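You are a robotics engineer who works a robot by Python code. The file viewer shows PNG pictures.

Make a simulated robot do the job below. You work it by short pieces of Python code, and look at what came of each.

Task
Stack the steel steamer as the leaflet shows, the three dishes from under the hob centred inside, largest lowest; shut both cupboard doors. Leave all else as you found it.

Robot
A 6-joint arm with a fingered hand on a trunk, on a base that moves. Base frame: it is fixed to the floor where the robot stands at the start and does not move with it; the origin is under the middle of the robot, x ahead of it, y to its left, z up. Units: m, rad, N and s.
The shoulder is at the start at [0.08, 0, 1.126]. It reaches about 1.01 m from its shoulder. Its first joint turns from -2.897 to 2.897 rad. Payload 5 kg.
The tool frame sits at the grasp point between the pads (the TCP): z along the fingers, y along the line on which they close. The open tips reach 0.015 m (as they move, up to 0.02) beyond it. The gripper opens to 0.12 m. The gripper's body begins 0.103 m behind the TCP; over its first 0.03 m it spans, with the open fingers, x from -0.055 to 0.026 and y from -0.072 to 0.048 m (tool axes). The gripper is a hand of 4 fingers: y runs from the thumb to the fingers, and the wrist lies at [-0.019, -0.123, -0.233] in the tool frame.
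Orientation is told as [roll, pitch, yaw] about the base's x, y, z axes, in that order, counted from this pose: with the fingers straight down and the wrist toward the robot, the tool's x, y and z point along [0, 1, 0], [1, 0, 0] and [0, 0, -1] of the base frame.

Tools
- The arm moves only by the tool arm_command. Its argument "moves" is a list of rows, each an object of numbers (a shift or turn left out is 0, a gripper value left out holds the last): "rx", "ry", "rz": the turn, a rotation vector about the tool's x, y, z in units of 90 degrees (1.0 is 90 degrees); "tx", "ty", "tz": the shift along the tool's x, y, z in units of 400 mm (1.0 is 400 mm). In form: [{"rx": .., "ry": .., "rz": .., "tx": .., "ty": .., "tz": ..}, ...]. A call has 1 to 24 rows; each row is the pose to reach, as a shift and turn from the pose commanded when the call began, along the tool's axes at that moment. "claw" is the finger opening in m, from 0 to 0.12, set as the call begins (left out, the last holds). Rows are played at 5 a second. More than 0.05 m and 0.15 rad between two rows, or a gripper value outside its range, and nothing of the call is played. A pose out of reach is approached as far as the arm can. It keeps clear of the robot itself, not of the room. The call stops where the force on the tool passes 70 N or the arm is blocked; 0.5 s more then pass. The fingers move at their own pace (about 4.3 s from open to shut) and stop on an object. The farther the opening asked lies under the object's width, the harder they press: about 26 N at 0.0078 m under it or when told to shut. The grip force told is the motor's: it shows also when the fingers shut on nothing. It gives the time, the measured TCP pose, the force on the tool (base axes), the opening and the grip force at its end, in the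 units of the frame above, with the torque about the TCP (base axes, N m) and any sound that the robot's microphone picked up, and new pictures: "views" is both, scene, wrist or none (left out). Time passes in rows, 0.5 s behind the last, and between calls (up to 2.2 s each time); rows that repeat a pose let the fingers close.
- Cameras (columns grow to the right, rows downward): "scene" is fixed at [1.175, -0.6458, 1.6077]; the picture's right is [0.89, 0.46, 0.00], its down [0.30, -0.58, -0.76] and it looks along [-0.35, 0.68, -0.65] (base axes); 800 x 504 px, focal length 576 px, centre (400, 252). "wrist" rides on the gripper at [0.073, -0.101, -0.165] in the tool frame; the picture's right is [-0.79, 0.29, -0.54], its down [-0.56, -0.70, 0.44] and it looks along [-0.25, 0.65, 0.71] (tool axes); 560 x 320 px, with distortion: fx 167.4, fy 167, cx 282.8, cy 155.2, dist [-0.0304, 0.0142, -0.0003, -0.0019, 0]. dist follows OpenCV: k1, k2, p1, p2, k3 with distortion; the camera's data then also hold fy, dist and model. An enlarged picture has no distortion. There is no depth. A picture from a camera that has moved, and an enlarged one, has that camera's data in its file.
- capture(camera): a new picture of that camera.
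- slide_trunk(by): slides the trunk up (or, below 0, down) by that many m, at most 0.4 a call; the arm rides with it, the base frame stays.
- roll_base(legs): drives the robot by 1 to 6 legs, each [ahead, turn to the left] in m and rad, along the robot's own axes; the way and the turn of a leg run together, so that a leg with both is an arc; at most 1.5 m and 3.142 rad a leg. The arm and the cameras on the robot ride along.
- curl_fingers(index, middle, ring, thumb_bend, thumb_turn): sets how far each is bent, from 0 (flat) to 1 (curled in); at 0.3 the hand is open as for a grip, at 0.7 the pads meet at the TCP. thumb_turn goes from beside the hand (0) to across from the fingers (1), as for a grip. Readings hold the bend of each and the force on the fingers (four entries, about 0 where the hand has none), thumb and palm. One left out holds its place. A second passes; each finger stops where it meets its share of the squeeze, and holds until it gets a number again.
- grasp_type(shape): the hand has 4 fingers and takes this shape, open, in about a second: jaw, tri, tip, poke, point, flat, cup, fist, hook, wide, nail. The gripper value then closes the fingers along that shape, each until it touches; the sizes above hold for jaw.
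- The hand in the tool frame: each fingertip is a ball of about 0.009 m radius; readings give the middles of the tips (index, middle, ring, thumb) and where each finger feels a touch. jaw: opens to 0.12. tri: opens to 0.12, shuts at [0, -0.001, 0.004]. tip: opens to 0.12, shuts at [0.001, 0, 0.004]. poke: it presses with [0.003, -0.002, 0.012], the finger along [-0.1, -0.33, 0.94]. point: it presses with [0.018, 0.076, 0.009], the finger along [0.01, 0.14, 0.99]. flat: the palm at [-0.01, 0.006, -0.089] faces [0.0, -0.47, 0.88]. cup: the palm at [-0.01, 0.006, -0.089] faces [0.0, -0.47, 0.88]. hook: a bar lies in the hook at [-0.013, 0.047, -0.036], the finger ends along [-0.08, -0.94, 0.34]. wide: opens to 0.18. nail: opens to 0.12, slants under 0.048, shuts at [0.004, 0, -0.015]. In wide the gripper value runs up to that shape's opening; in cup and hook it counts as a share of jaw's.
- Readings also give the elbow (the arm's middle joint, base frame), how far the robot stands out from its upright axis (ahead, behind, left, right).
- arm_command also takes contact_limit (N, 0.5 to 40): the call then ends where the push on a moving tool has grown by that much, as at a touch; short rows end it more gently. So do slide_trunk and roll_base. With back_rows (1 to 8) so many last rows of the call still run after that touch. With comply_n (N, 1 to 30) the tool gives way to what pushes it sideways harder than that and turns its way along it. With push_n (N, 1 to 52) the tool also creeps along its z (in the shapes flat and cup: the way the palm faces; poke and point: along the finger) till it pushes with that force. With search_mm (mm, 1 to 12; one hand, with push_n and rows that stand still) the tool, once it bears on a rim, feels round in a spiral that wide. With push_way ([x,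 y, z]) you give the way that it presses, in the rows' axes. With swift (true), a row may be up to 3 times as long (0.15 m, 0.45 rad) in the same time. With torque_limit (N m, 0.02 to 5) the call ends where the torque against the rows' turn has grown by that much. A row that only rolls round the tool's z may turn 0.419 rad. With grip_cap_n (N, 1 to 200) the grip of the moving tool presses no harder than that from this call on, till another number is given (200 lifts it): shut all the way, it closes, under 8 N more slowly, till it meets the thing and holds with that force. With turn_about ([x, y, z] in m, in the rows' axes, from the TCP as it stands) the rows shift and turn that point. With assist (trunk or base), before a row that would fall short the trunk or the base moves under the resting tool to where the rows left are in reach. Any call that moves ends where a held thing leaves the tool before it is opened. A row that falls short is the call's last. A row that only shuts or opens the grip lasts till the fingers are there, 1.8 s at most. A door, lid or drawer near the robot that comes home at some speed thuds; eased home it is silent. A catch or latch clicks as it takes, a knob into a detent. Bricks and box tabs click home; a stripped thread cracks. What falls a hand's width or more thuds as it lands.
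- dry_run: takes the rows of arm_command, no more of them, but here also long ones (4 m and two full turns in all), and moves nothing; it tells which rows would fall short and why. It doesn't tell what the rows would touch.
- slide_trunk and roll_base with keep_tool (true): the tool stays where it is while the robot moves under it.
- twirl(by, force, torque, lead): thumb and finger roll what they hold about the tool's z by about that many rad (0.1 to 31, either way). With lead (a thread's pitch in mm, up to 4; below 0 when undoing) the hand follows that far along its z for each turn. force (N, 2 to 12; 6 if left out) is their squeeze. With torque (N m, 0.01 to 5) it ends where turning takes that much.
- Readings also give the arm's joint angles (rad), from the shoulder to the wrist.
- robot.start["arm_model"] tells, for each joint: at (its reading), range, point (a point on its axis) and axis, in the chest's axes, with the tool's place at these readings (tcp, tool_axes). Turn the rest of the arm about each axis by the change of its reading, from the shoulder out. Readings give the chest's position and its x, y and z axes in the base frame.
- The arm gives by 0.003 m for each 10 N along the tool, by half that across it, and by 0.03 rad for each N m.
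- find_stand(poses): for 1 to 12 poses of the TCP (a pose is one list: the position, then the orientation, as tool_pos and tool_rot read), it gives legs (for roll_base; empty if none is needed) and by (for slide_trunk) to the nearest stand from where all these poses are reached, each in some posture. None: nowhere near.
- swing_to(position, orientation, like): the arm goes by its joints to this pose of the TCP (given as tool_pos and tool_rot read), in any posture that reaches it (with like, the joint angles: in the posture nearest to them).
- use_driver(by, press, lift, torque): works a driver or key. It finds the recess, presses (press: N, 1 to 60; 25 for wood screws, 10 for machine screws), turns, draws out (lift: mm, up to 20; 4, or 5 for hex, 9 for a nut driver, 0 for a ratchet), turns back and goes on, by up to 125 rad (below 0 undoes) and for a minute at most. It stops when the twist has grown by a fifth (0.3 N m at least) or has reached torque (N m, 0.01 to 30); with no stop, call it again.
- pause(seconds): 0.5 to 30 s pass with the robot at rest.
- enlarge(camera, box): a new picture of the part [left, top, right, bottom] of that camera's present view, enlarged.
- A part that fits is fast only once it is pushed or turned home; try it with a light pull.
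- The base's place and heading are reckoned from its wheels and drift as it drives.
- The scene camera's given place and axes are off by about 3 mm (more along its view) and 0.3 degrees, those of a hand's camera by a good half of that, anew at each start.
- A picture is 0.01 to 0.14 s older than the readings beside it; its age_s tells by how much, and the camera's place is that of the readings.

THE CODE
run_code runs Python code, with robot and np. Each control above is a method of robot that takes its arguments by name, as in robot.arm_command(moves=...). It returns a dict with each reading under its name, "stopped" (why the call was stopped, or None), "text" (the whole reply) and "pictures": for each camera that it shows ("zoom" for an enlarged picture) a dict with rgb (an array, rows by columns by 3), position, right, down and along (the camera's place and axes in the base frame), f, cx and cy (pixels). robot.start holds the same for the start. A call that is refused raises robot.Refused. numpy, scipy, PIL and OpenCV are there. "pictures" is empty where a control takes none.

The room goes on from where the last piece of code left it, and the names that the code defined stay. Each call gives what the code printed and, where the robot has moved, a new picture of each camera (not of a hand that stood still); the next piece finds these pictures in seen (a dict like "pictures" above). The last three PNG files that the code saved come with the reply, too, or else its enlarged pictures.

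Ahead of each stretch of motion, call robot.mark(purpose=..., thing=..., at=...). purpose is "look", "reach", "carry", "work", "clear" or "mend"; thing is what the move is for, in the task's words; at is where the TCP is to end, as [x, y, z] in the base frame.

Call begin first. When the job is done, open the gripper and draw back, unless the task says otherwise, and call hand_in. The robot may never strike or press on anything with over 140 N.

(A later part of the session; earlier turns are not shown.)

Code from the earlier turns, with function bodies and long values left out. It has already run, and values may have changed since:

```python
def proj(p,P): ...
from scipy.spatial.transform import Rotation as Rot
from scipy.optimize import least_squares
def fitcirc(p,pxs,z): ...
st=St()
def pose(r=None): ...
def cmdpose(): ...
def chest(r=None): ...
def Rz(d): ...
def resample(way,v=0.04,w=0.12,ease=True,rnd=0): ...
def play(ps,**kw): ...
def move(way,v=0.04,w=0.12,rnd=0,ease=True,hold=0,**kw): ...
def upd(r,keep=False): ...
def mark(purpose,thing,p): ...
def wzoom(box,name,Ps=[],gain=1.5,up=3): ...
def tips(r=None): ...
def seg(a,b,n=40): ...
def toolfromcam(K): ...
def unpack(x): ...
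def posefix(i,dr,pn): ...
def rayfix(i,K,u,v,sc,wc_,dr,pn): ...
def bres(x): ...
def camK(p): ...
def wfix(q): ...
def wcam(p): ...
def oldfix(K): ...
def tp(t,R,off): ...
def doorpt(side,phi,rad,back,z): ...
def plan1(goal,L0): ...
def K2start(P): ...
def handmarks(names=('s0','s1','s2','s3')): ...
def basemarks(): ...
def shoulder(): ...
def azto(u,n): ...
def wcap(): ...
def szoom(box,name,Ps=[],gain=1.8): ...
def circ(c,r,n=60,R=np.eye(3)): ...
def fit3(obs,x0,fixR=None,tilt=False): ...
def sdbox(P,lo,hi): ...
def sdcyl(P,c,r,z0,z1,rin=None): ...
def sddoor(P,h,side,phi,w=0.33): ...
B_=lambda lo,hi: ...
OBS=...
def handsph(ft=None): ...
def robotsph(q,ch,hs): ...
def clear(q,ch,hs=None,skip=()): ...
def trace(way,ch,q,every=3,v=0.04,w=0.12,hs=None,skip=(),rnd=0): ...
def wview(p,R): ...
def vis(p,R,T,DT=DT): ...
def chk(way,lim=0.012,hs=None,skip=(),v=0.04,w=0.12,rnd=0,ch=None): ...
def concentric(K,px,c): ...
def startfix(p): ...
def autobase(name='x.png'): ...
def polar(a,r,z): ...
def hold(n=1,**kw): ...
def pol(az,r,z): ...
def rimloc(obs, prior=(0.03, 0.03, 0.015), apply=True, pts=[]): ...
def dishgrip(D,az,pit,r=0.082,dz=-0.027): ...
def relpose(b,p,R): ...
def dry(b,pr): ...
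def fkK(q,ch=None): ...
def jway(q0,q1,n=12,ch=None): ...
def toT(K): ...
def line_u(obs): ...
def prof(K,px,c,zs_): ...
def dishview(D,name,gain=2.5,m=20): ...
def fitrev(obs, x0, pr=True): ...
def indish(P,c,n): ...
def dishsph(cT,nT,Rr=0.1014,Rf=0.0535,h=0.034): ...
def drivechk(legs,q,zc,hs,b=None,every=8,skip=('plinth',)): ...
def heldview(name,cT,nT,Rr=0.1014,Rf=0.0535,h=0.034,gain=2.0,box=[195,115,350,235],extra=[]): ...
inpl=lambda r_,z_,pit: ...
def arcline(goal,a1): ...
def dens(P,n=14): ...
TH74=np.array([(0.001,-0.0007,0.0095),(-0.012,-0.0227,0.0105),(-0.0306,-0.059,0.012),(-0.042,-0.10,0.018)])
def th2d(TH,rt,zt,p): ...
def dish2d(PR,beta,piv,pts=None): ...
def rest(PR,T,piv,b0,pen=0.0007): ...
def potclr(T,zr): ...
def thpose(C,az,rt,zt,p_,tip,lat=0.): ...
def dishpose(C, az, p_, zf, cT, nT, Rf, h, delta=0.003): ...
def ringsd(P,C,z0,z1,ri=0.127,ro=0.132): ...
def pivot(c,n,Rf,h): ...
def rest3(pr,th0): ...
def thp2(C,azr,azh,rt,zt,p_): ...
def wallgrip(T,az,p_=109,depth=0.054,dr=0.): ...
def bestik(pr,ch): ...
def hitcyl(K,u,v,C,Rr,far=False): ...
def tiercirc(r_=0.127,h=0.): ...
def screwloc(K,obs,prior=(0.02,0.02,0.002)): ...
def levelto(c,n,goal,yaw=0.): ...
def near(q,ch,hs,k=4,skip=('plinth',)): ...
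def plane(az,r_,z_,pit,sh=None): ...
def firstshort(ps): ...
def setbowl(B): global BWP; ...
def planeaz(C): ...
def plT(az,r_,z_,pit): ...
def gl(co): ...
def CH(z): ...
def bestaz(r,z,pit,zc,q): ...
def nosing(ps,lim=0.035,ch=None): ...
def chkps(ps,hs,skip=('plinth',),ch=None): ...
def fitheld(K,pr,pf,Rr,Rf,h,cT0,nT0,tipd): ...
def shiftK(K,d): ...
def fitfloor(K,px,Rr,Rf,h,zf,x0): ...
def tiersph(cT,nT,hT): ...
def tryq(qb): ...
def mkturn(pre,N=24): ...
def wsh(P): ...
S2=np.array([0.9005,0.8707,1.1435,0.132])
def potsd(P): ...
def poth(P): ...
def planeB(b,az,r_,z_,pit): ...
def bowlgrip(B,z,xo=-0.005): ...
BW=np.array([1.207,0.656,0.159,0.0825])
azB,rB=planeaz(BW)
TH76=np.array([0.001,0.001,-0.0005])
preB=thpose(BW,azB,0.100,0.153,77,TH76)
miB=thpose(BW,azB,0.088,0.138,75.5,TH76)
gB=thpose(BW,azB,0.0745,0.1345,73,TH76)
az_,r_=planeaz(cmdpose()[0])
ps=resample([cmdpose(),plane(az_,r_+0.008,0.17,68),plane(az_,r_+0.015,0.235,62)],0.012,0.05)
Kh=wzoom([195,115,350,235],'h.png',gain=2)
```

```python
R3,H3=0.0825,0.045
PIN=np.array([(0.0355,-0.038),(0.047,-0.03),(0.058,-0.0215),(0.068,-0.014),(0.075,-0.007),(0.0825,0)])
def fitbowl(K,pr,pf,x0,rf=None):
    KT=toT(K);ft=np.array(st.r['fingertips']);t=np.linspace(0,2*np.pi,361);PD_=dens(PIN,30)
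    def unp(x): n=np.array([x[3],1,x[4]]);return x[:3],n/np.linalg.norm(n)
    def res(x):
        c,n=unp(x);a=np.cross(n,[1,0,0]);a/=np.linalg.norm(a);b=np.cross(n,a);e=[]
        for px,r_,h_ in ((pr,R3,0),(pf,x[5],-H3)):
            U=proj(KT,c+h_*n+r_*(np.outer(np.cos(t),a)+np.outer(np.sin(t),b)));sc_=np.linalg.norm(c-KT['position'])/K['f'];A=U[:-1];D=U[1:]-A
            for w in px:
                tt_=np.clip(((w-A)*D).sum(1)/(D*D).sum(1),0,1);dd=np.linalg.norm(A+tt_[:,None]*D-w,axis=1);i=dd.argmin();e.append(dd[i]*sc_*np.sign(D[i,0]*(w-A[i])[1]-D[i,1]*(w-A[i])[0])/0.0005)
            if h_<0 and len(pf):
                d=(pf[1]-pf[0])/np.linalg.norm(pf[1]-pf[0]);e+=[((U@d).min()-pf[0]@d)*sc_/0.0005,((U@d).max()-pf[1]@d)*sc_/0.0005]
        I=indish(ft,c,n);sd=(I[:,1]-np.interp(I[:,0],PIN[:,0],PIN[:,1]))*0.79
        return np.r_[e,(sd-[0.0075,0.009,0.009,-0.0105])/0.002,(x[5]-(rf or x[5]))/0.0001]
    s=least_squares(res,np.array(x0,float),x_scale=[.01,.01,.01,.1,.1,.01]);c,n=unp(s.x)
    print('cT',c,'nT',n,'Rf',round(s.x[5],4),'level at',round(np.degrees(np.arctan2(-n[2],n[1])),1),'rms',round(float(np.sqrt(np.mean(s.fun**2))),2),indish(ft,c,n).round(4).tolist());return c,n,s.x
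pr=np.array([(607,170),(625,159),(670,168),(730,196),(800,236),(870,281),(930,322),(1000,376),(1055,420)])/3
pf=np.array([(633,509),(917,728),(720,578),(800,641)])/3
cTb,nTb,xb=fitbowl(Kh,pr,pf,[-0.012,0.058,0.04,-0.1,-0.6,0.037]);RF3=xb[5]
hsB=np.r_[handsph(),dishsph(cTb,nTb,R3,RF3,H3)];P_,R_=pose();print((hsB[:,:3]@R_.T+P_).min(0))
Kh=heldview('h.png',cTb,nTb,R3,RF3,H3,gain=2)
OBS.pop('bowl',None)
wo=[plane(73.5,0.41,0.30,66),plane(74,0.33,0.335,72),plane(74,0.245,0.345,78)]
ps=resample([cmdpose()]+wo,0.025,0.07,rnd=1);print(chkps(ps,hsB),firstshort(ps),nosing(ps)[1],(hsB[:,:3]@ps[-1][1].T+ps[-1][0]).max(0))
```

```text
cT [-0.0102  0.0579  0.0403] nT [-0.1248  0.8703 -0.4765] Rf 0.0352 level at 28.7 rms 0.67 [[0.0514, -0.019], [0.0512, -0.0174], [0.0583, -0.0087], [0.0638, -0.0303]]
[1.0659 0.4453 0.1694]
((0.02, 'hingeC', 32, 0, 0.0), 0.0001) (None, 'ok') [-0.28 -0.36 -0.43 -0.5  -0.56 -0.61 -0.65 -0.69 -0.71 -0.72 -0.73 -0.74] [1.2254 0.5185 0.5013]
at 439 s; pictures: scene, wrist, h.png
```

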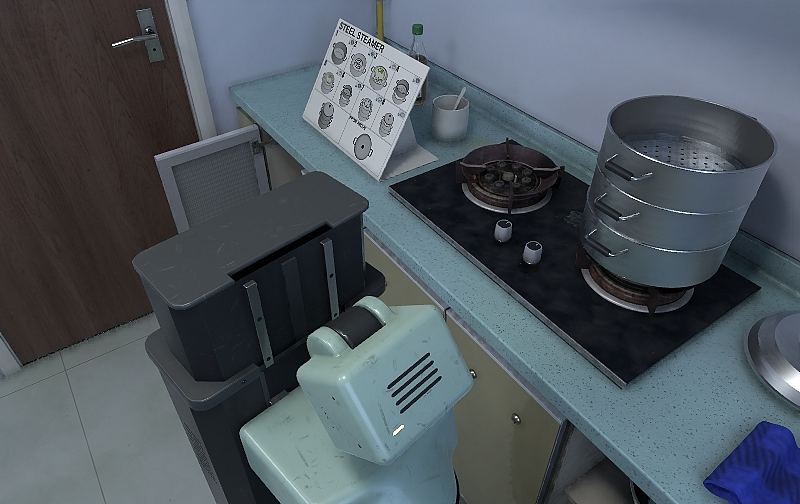

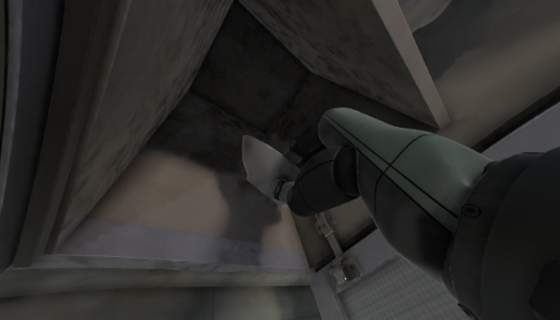

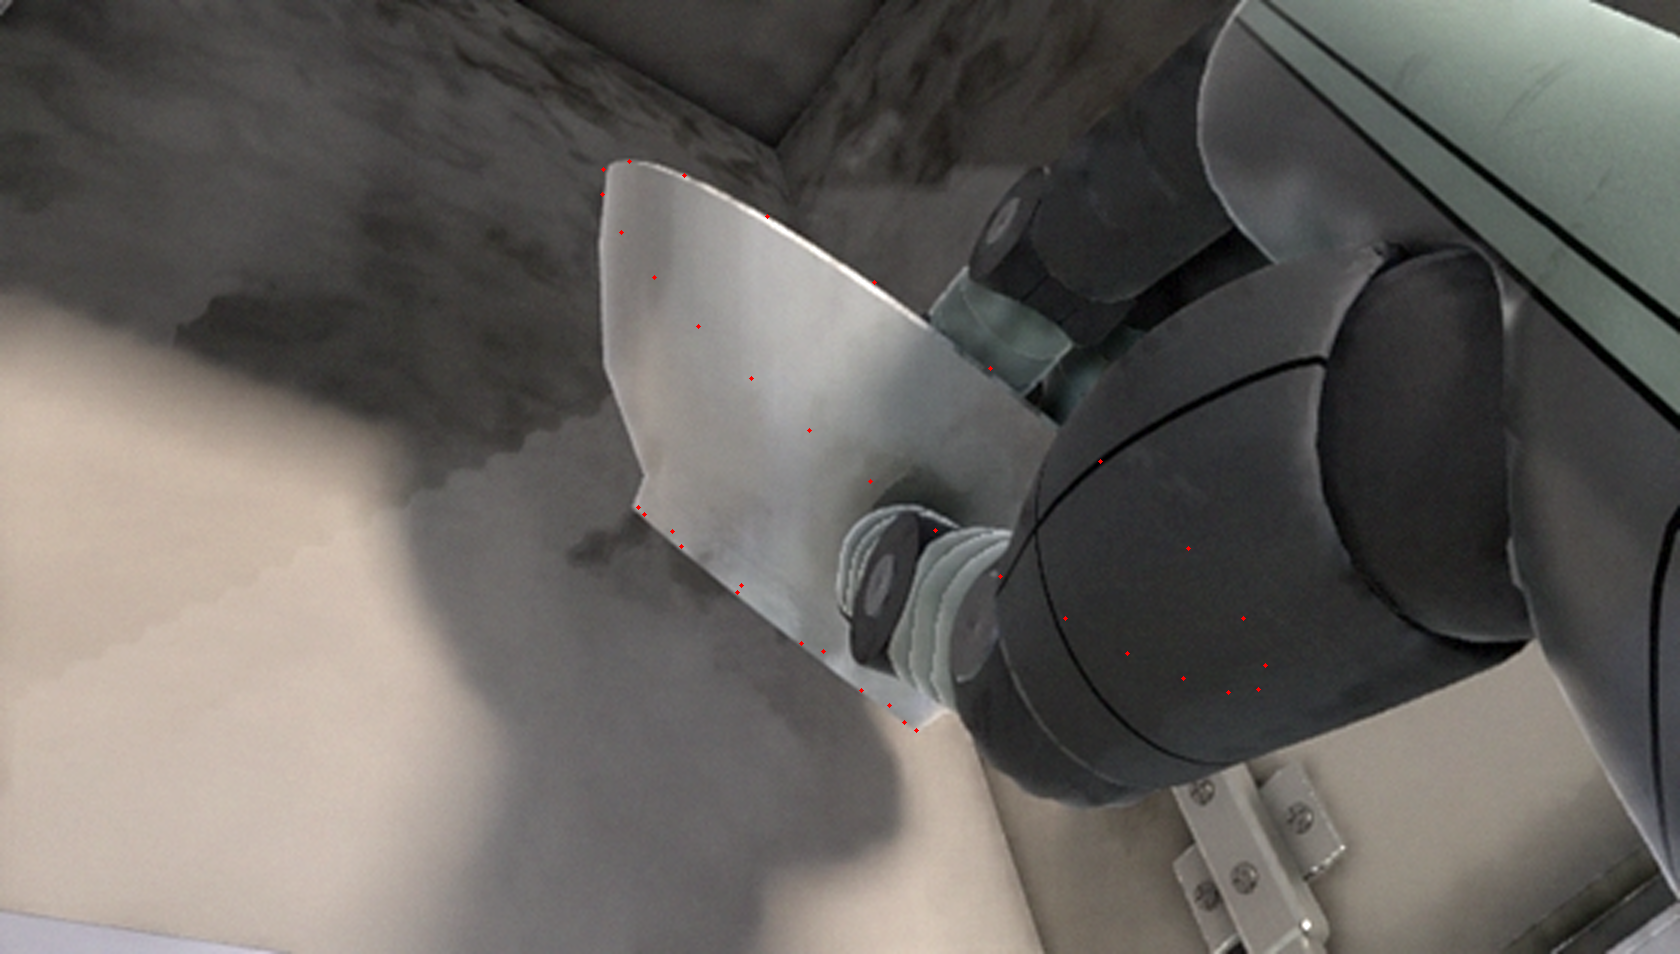

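```python
wo[-1]=plane(74,0.23,0.35,81)
ps=resample([cmdpose()]+wo,0.025,0.07,rnd=1);res=chkps(ps,hsB);fs=firstshort(ps);mx=(hsB[:,:3]@ps[-1][1].T+ps[-1][0]).max(0);print(res,fs,mx)
assert res[0][0]>0.005 and fs[0] is None and mx[1]<0.505
play(ps)
upd(robot.slide_trunk(by=0.38))
print(st.r['fingertips'])
Kh=heldview('h.png',cTb,nTb,R3,RF3,H3,gain=2)
```

```text
((0.009, 'base', 56, 12, 0.0001), 0.0001) (None, 'ok') [1.2205 0.5    0.5121]
t 442.2 stop None TCP [1.1156 0.3868 0.3502] z [ 0.0414  0.1518 -0.9875] y [0.2777 0.9477 0.1573]
 F [ 0.9  0.4 -2.9] T [-0.1   0.06  0.  ] gap 0.0102 grip 25.8 ff [16.0, 0.6, 4.6, 0.1, 21.2, 0.0] bend [0.63, 0.64, 0.63, 0.75, 1.0]
 q [-1.15, -0.812, 0.0, 2.436, -0.035, -0.82, 0.051] chest z 0.8909 base [0.9942 0.1452 0.1767]
  | touch: [[0.0086, 0.0125, 0.0027], [-0.015, 0.0105, 0.001], [-0.0357, 0.015, -0.0032], [0.0001, 0.0084, 0.0014]]
  | joints allow a turn about the tool's z of: [0.0, 0.0]
t 447.5 stop None TCP [1.115  0.387  0.7293] z [ 0.0414  0.1518 -0.9875] y [0.2777 0.9477 0.1573]
 F [-0.3  0.3 -2.5] T [-0.16  0.02  0.02] gap 0.0117 grip 26.0 ff [16.6, 2.6, 4.4, 0.0, 23.1, 0.0] bend [0.64, 0.66, 0.63, 0.75, 1.0]
 q [-1.143, -0.812, 0.0, 2.435, -0.028, -0.82, 0.04] chest z 1.2691 base [0.9942 0.1452 0.1767]
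  | touch: [[0.0098, 0.0122, 0.0026], [-0.0132, 0.0103, 0.0007], [-0.0357, 0.014, -0.0031], [-0.0011, 0.0079, 0.0011]]
[[0.0082, 0.0178, 0.0055], [-0.0142, 0.0155, 0.003], [-0.035, 0.0201, -0.0013], [0.0017, 0.0021, -0.0012]]
at 447 s; pictures: scene, wrist, h.png
```

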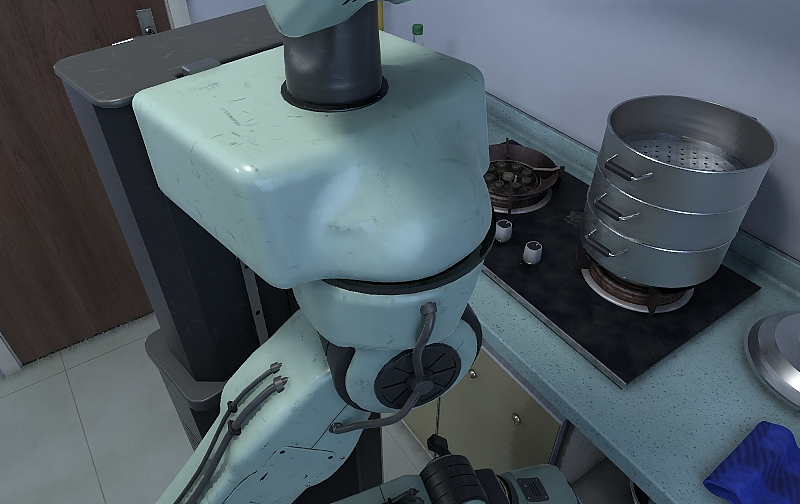

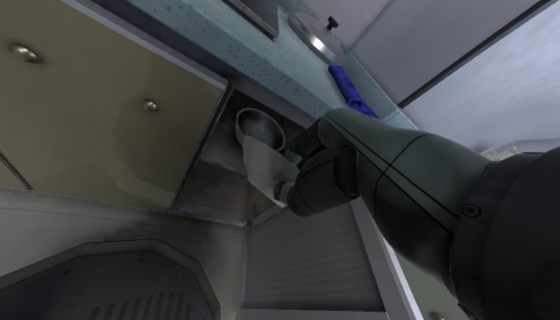

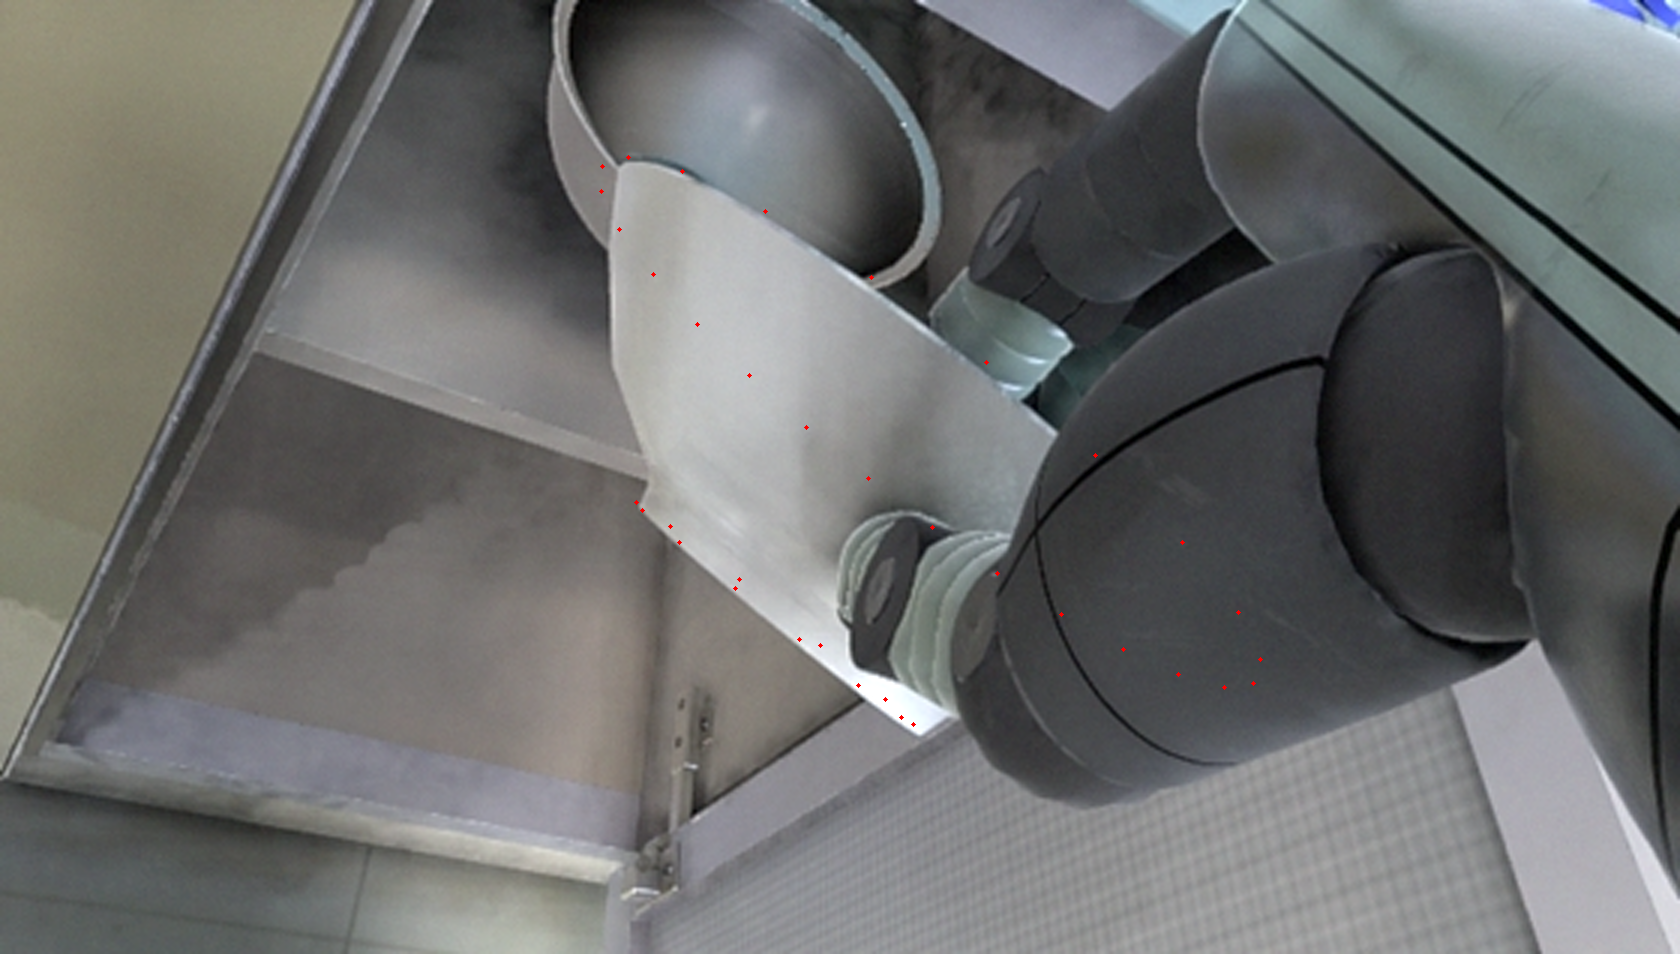

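```python
ZR=1.1435;ZF=ZR-0.083;C2=S2.copy();C2[0]-=0.002;azP,rP=planeaz(C2)
gP=dishpose(C2,azP,55,ZF,cTb,nTb,RF3,H3,delta=-0.002);print(gP[0])
wc=[plane(76,0.32,1.08,70),plane(86,0.49,1.21,58),plane(97,0.60,1.25,55),(gP[0]+[0,0,0.115],gP[1])]
zc=1.557;dz=zc-chest()[0][2];s0=(cmdpose()[0]+[0,0,dz],cmdpose()[1])
q=trace([s0]+wc,CH(zc),st.r['joint angles'],3,v=0.03,w=0.09,hs=hsB,rnd=2)
mark('carry','blue bowl',gP[0])
upd(robot.slide_trunk(by=dz))
ps=resample([cmdpose()]+wc,0.03,0.09,rnd=2);res=chkps(ps,hsB);fs=firstshort(ps);print(res,fs)
assert res[0][0]>0.02 and fs[0] is None
play(ps)
Kh=heldview('h.png',cTb,nTb,R3,RF3,H3,gain=1.4)
P_,R_=pose()
Kw=wzoom([120,150,330,320],'w.png',circ(S2[:3],0.132),gain=1.4)
Ks=szoom([580,20,800,220],'s.png',np.r_[circ(S2[:3],0.132),dishsph(cTb,nTb,R3,RF3,H3)[:,:3]@R_.T+P_,tips()],gain=1.4)
```

```text
[0.9048 0.822  1.1164]
0 [1.115 0.387 1.017] q [-1.14 -0.81  2.43 -0.02 -0.82  0.04] e 0.0 wr [1.09 0.23 1.23] (0.129, 'top', 38)
3 [1.124 0.449 1.062] q [-1.17 -0.7   2.47 -0.03 -0.83  0.04] e 0.0 wr [1.1  0.26 1.25] (0.183, 'top', 38)
6 [1.118 0.52  1.114] q [-1.23 -0.52  2.49 -0.03 -0.92  0.04] e 0.0 wr [1.1  0.32 1.28] (0.134, 'poth', 43)
9 [1.101 0.591 1.167] q [-1.3  -0.32  2.48 -0.03 -1.02  0.03] e 0.0 wr [1.09 0.37 1.31] (0.09, 'pot', 42)
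12 [1.07  0.658 1.211] q [-1.37 -0.12  2.41 -0.03 -1.08  0.02] e 0.0 wr [1.08 0.43 1.34] (0.045, 'pot', 40)
15 [1.013 0.719 1.237] q [-1.47  0.05  2.29 -0.01 -1.1   0.01] e 0.0 wr [1.05 0.49 1.36] (0.034, 'pot', 56)
18 [0.95  0.78  1.241] q [-1.56  0.2   2.1  -0.01 -1.04  0.01] e 0.0 wr [1.01 0.55 1.36] (0.065, 'pot', 53)
21 [0.905 0.822 1.231] q [-1.62  0.29  1.92 -0.01 -0.96  0.01] e 0.0 wr [0.97 0.6  1.35] (0.057, 'pot', 37)
  min clearance (0.034, 'pot', 56, 15)
t 451.7 stop None TCP [1.1138 0.3861 1.0171] z [ 0.0414  0.1518 -0.9875] y [0.2777 0.9477 0.1573]
 F [ 0.5 -0.2 -4. ] T [-0.06  0.07  0.03] gap 0.0119 grip 26.3 ff [17.2, 2.0, 5.0, 0.0, 23.2, 0.0] bend [0.64, 0.66, 0.64, 0.75, 1.0]
 q [-1.147, -0.813, 0.0, 2.436, -0.03, -0.819, 0.044] chest z 1.5567 base [0.9942 0.1452 0.1767]
  | touch: [[0.0091, 0.0114, 0.003], [-0.015, 0.0085, 0.0008], [-0.036, 0.0137, -0.0027], [-0.0011, 0.0066, 0.0011]]
((0.034, 'pot', 56, 14, 0.0), 0.0) (None, 'ok')
t 456.4 stop None TCP [0.904  0.8223 1.2307] z [-0.1217  0.5606 -0.8191] y [-0.1723  0.8007  0.5737]
 F [ 0.9 -1.8 -2.6] T [-0.17  0.01  0.  ] gap 0.0102 grip 26.3 ff [16.5, 1.1, 4.1, 0.1, 22.7, 0.1] bend [0.64, 0.66, 0.64, 0.74, 1.0]
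 q [-1.62, 0.293, 0.0, 1.92, -0.01, -0.958, 0.009] chest z 1.5564 base [0.9942 0.1452 0.1767]
  | touch: [[0.0084, 0.0119, 0.0032], [-0.0143, 0.0091, 0.0009], [-0.0368, 0.0146, -0.0044], [-0.0013, 0.0071, 0.0021]]
  | joints allow a turn about the tool's z of: [2.094, -2.269]
at 456 s; pictures: scene, wrist, h.png, w.png, s.png
```

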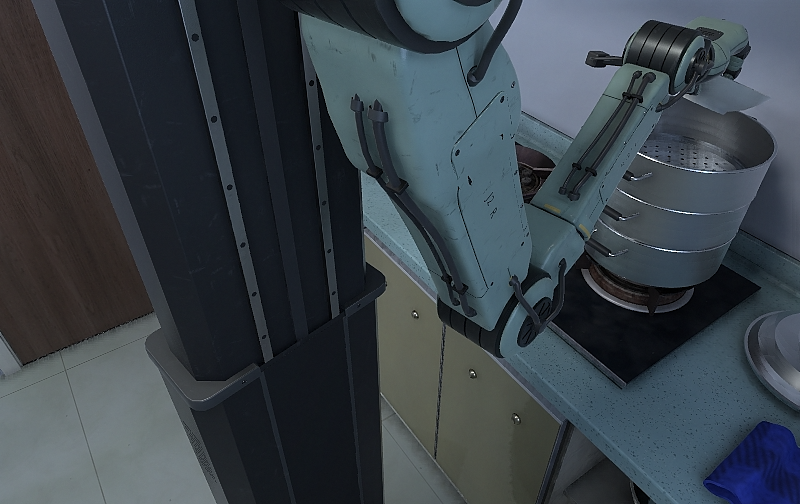

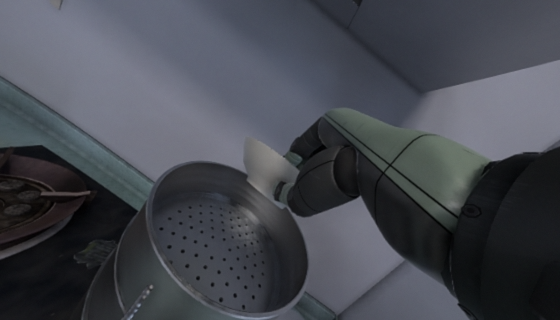

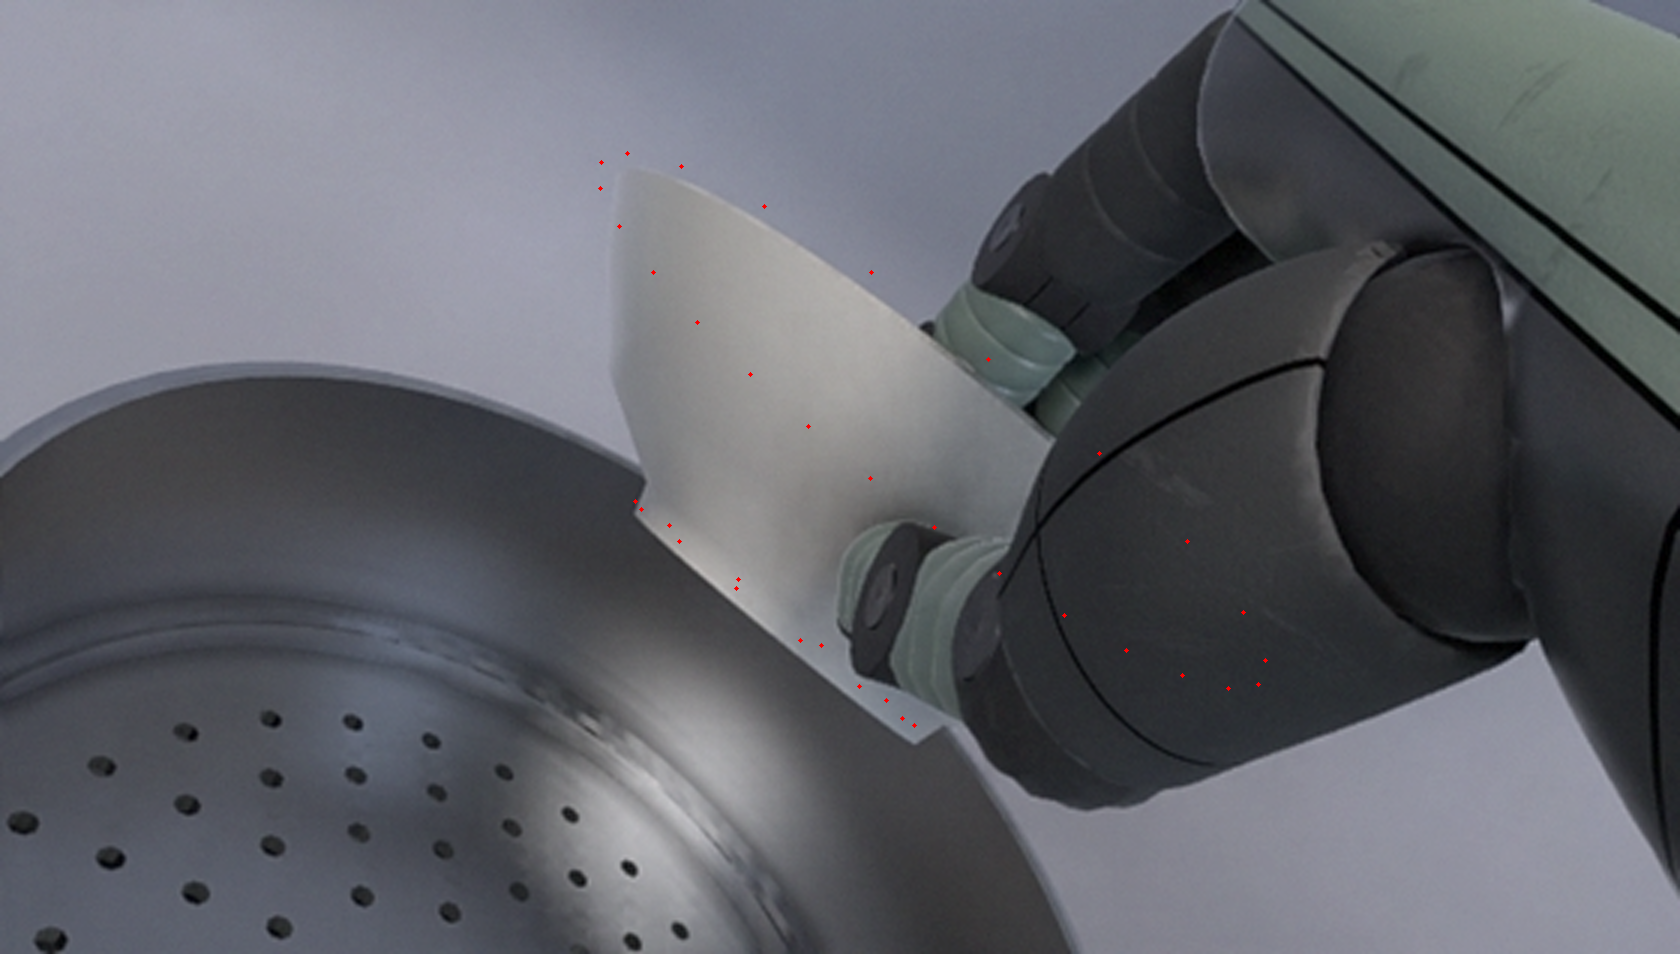

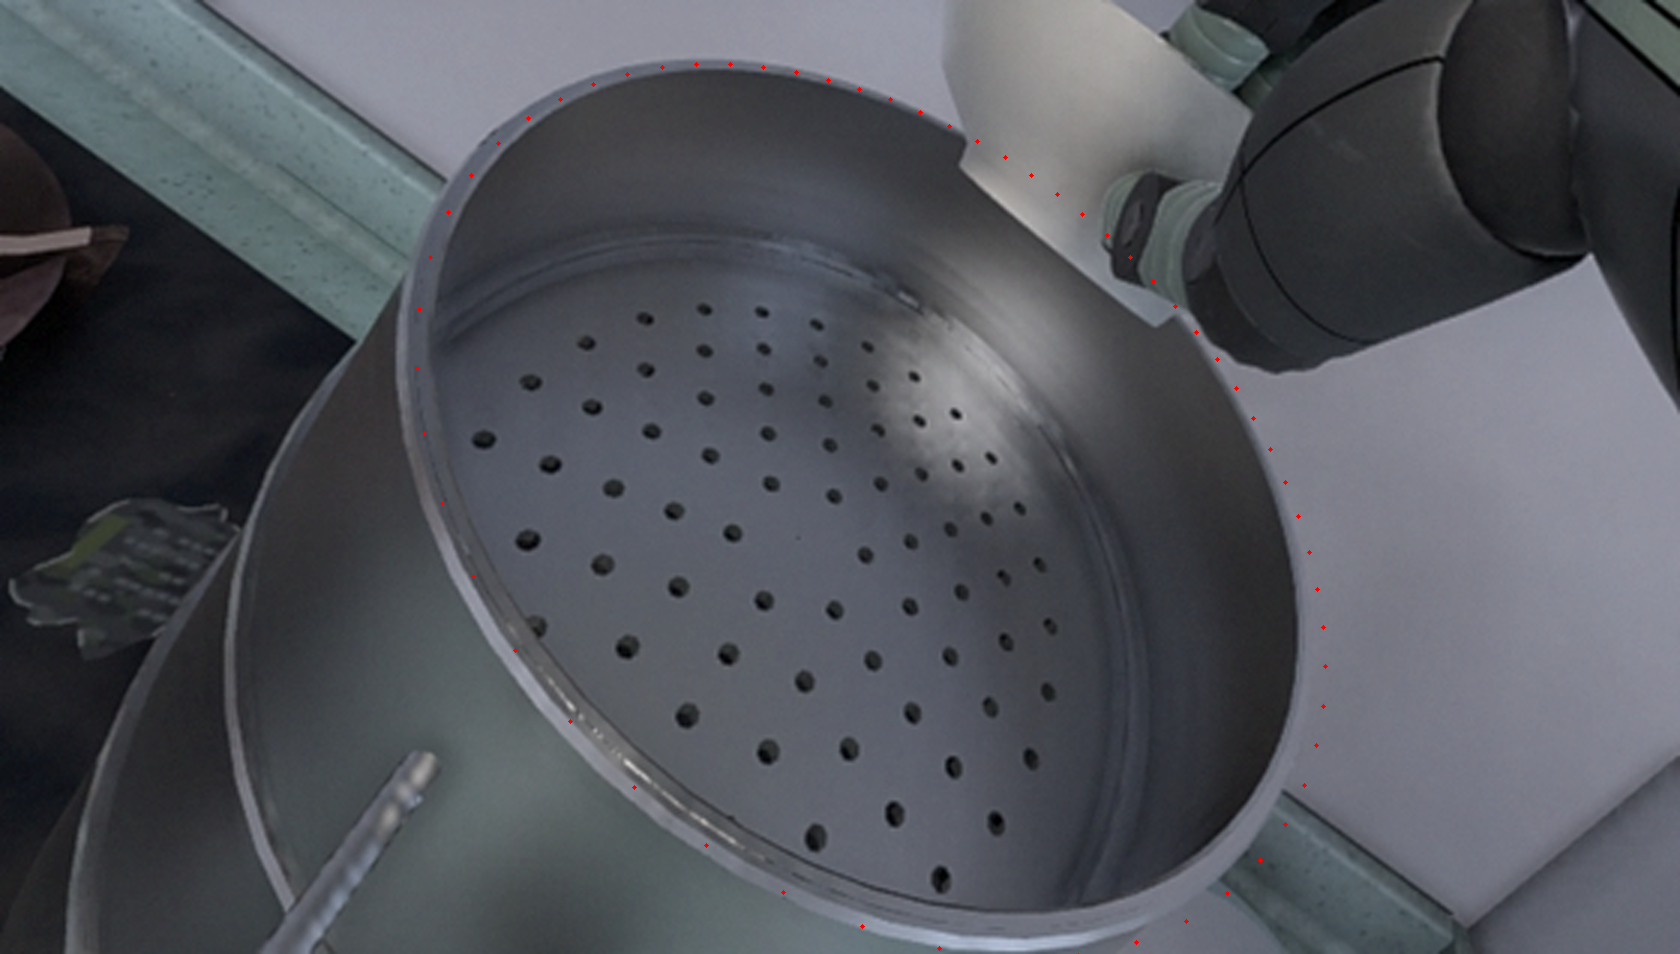

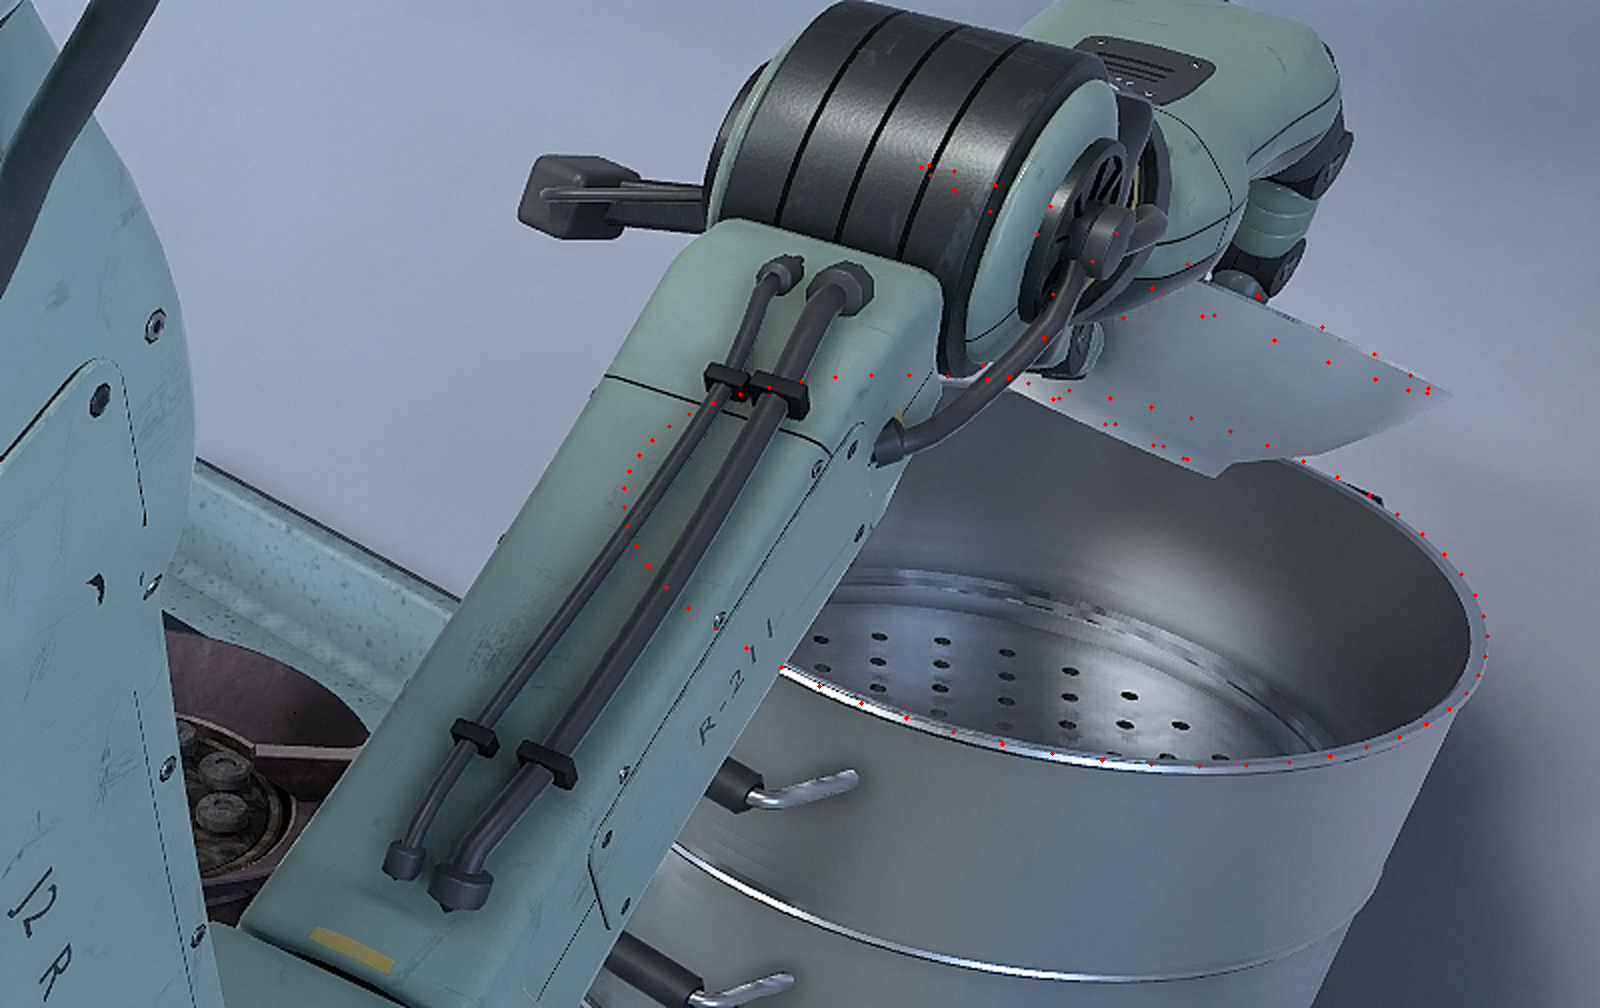

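```python
pr=np.array([(619,175),(635,166),(680,178),(740,208),(810,251),(870,292),(930,335),(1000,390),(1052,437)])/3
pf=np.array([(633,515),(915,744),(720,589),(800,654)])/3
cTb,nTb,xb=fitbowl(Kh,pr,pf,xb,rf=0.0355);RF3=0.0355
ho=np.array([(483,439),(531,382),(586,343),(645,318),(704,309),(762,312),(817,325),(867,346),(914,376),(956,413),(991,458),(1020,508),(1040,564),(1050,626),(1048,691),(1031,758),(996,823),(941,878)])/3
for z in (1.058,1.060,1.062): print(z,fitcirc(Kw,ho,z))
pw=np.array([(715,58),(620,70),(525,108),(450,180),(405,280),(398,400),(425,510),(500,655),(630,785),(785,886),(940,943),(1070,945),(1170,910),(1250,840),(1295,745),(1304,630),(1275,480),(1225,370),(920,108),(828,75)])/3
fitrev([(Kw,pw,0.132,0)],[0.899,0.872,1.1435,0,0])
P_,R_=pose();print(pivot(P_+R_@cTb,R_@nTb,RF3,H3))
def thb(be,p_):
    f=np.clip((p_-be-29)/43,0,1.2);return dish2d(np.array([[RF3,-H3]]),be,(-RF3,ZF),[[0.064+0.0095*f,-0.030+0.006*f]])[0]
for be,p_ in ((24,57),(19,64),(14,71),(10,76),(7,79),(5,81),(3,82)):
    rt,zt=thb(be,p_);print(be,p_,round(rt,4),round(zt,4),potclr(th2d(TH74,rt,zt,p_),ZR))
```

```text
cT [-0.0131  0.0558  0.042 ] nT [-0.1442  0.8656 -0.4796] Rf 0.0355 level at 29.0 rms 0.73 [[0.0545, -0.0177], [0.0516, -0.0156], [0.0603, -0.0063], [0.0651, -0.03]]
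1.058 (array([0.8968, 0.8717]), 0.0939, 0.0002)
1.06 (array([0.8966, 0.8698]), 0.0932, 0.0002)
1.062 (array([0.8964, 0.8679]), 0.0924, 0.0002)
centre [0.8967 0.8715 1.1422] tilt 0.4 toward -82 rms mm 1.03 sd [0.0001 0.0002 0.0002 0.0018 0.0022]
(array([0.9032, 0.9041, 1.172 ]), array([0.8993, 0.8689, 1.172 ]))
24 57 0.0499 1.1155 0.0015
19 64 0.0563 1.1103 0.003
14 71 0.0625 1.1044 0.0034
10 76 0.067 1.0991 0.0028
7 79 0.0701 1.0946 0.0014
5 81 0.0721 1.0916 0.0007
3 82 0.0737 1.0882 -0.0012
at 456 s; pictures: none, as the robot has not moved
```

```python
C2=np.array([0.8968,0.8705,ZR,0.132]);azP,rP=planeaz(C2);e_=np.array([np.cos(np.radians(azP)),np.sin(np.radians(azP))]);l_=np.array([-e_[1],e_[0]])
gP=dishpose(C2,azP,58.5,ZF,cTb,nTb,RF3,H3,delta=-0.001);thT=np.array(st.r['fingertips'][3]);th0=gP[0]+gP[1]@thT
nW=gP[1]@nTb;pv,_=pivot(gP[0]+gP[1]@cTb,nW,RF3,H3);rv=np.cross(nW,[0,0,1.]);Ql=Rot.from_rotvec(rv/np.linalg.norm(rv)*np.arccos(nW[2])).as_matrix();th1=pv+Ql@(th0-pv)
la0,la1=(th0[:2]-C2[:2])@l_,(th1[:2]-C2[:2])@l_;rt0=-(th0[:2]-C2[:2])@e_;print(rt0,th0[2],la0,la1,potclr(th2d(TH74,rt0,th0[2],58.5),ZR))
seq=[]
for be,p_ in ((25,61),(19,66),(14,72),(10,77),(8,79.5)):
    rt,zt=thb(be,p_);seq.append(thpose(C2,azP,rt,zt,p_,thT,la1+(la0-la1)*be/30));print(round(rt,4),round(zt,4),potclr(th2d(TH74,rt,zt,p_),ZR))
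move([(gP[0]+[0,0,0.008],gP[1])],v=0.02)
move([gP]+seq,v=0.005,w=0.045)
print(st.r['fingertips'],tips())
Kh=wzoom([165,60,405,240],'h.png',circ(C2[:3],0.132),gain=1.3)
Ks=szoom([595,70,795,240],'s.png',tips(),gain=1.4)
```

```text
0.04437242024362448 1.1243302242120536 0.0056639605875451315 0.011770067066346842 0.0139
0.0493 1.1177 0.0091
0.0566 1.1107 0.0056
0.0627 1.1046 0.0047
0.0672 1.0992 0.004
0.0694 1.0964 0.0037
t 458.3 stop None TCP [0.9018 0.8264 1.1316] z [-0.1101  0.5092 -0.8536] y [-0.1804  0.8343  0.521 ]
 F [ 0.2 -0.3 -3.1] T [-0.11  0.02 -0.02] gap 0.0102 grip 26.2 ff [16.8, 1.6, 3.8, 0.1, 22.8, 0.0] bend [0.64, 0.66, 0.64, 0.74, 1.0]
 q [-1.625, 0.239, 0.0, 1.728, -0.019, -0.773, 0.017] chest z 1.5573 base [0.9942 0.1452 0.1767]
  | touch: [[0.0074, 0.0119, 0.0026], [-0.0137, 0.0082, 0.0008], [-0.0369, 0.0134, -0.0038], [-0.0005, 0.007, 0.0023]]
  | joints allow a turn about the tool's z of: [2.793, -2.967]
t 461.1 stop None TCP [0.902  0.8002 1.0978] z [-0.0364  0.1854 -0.982 ] y [-0.2094  0.9594  0.1889]
 F [-0.3  1.2  3. ] T [ 0.37 -0.08 -0.03] gap 0.0085 grip 26.2 ff [13.6, 8.9, 0.8, 0.0, 19.2, 0.0] bend [0.66, 0.66, 0.65, 0.71, 1.0]
 q [-1.634, 0.354, 0.0, 1.674, -0.017, -1.19, 0.016] chest z 1.5573 base [0.9942 0.1452 0.1767]
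  | touch: [[0.0076, 0.0122, 0.0089], [-0.0194, 0.013, 0.0128], [-0.0392, 0.0136, 0.0041], [-0.0016, 0.0029, -0.0013]]
  | joints allow a turn about the tool's z of: [2.443, -2.269]
[[0.0074, 0.016, 0.0048], [-0.0134, 0.0157, 0.0028], [-0.0363, 0.0193, -0.0011], [-0.0002, -0.0038, 0.0031]] [[0.8912 0.8148 1.0961]
 [0.9117 0.8186 1.0981]
 [0.9334 0.8262 1.1027]
 [0.9028 0.7971 1.094 ]]
at 461 s; pictures: scene, wrist, h.png, s.png
```

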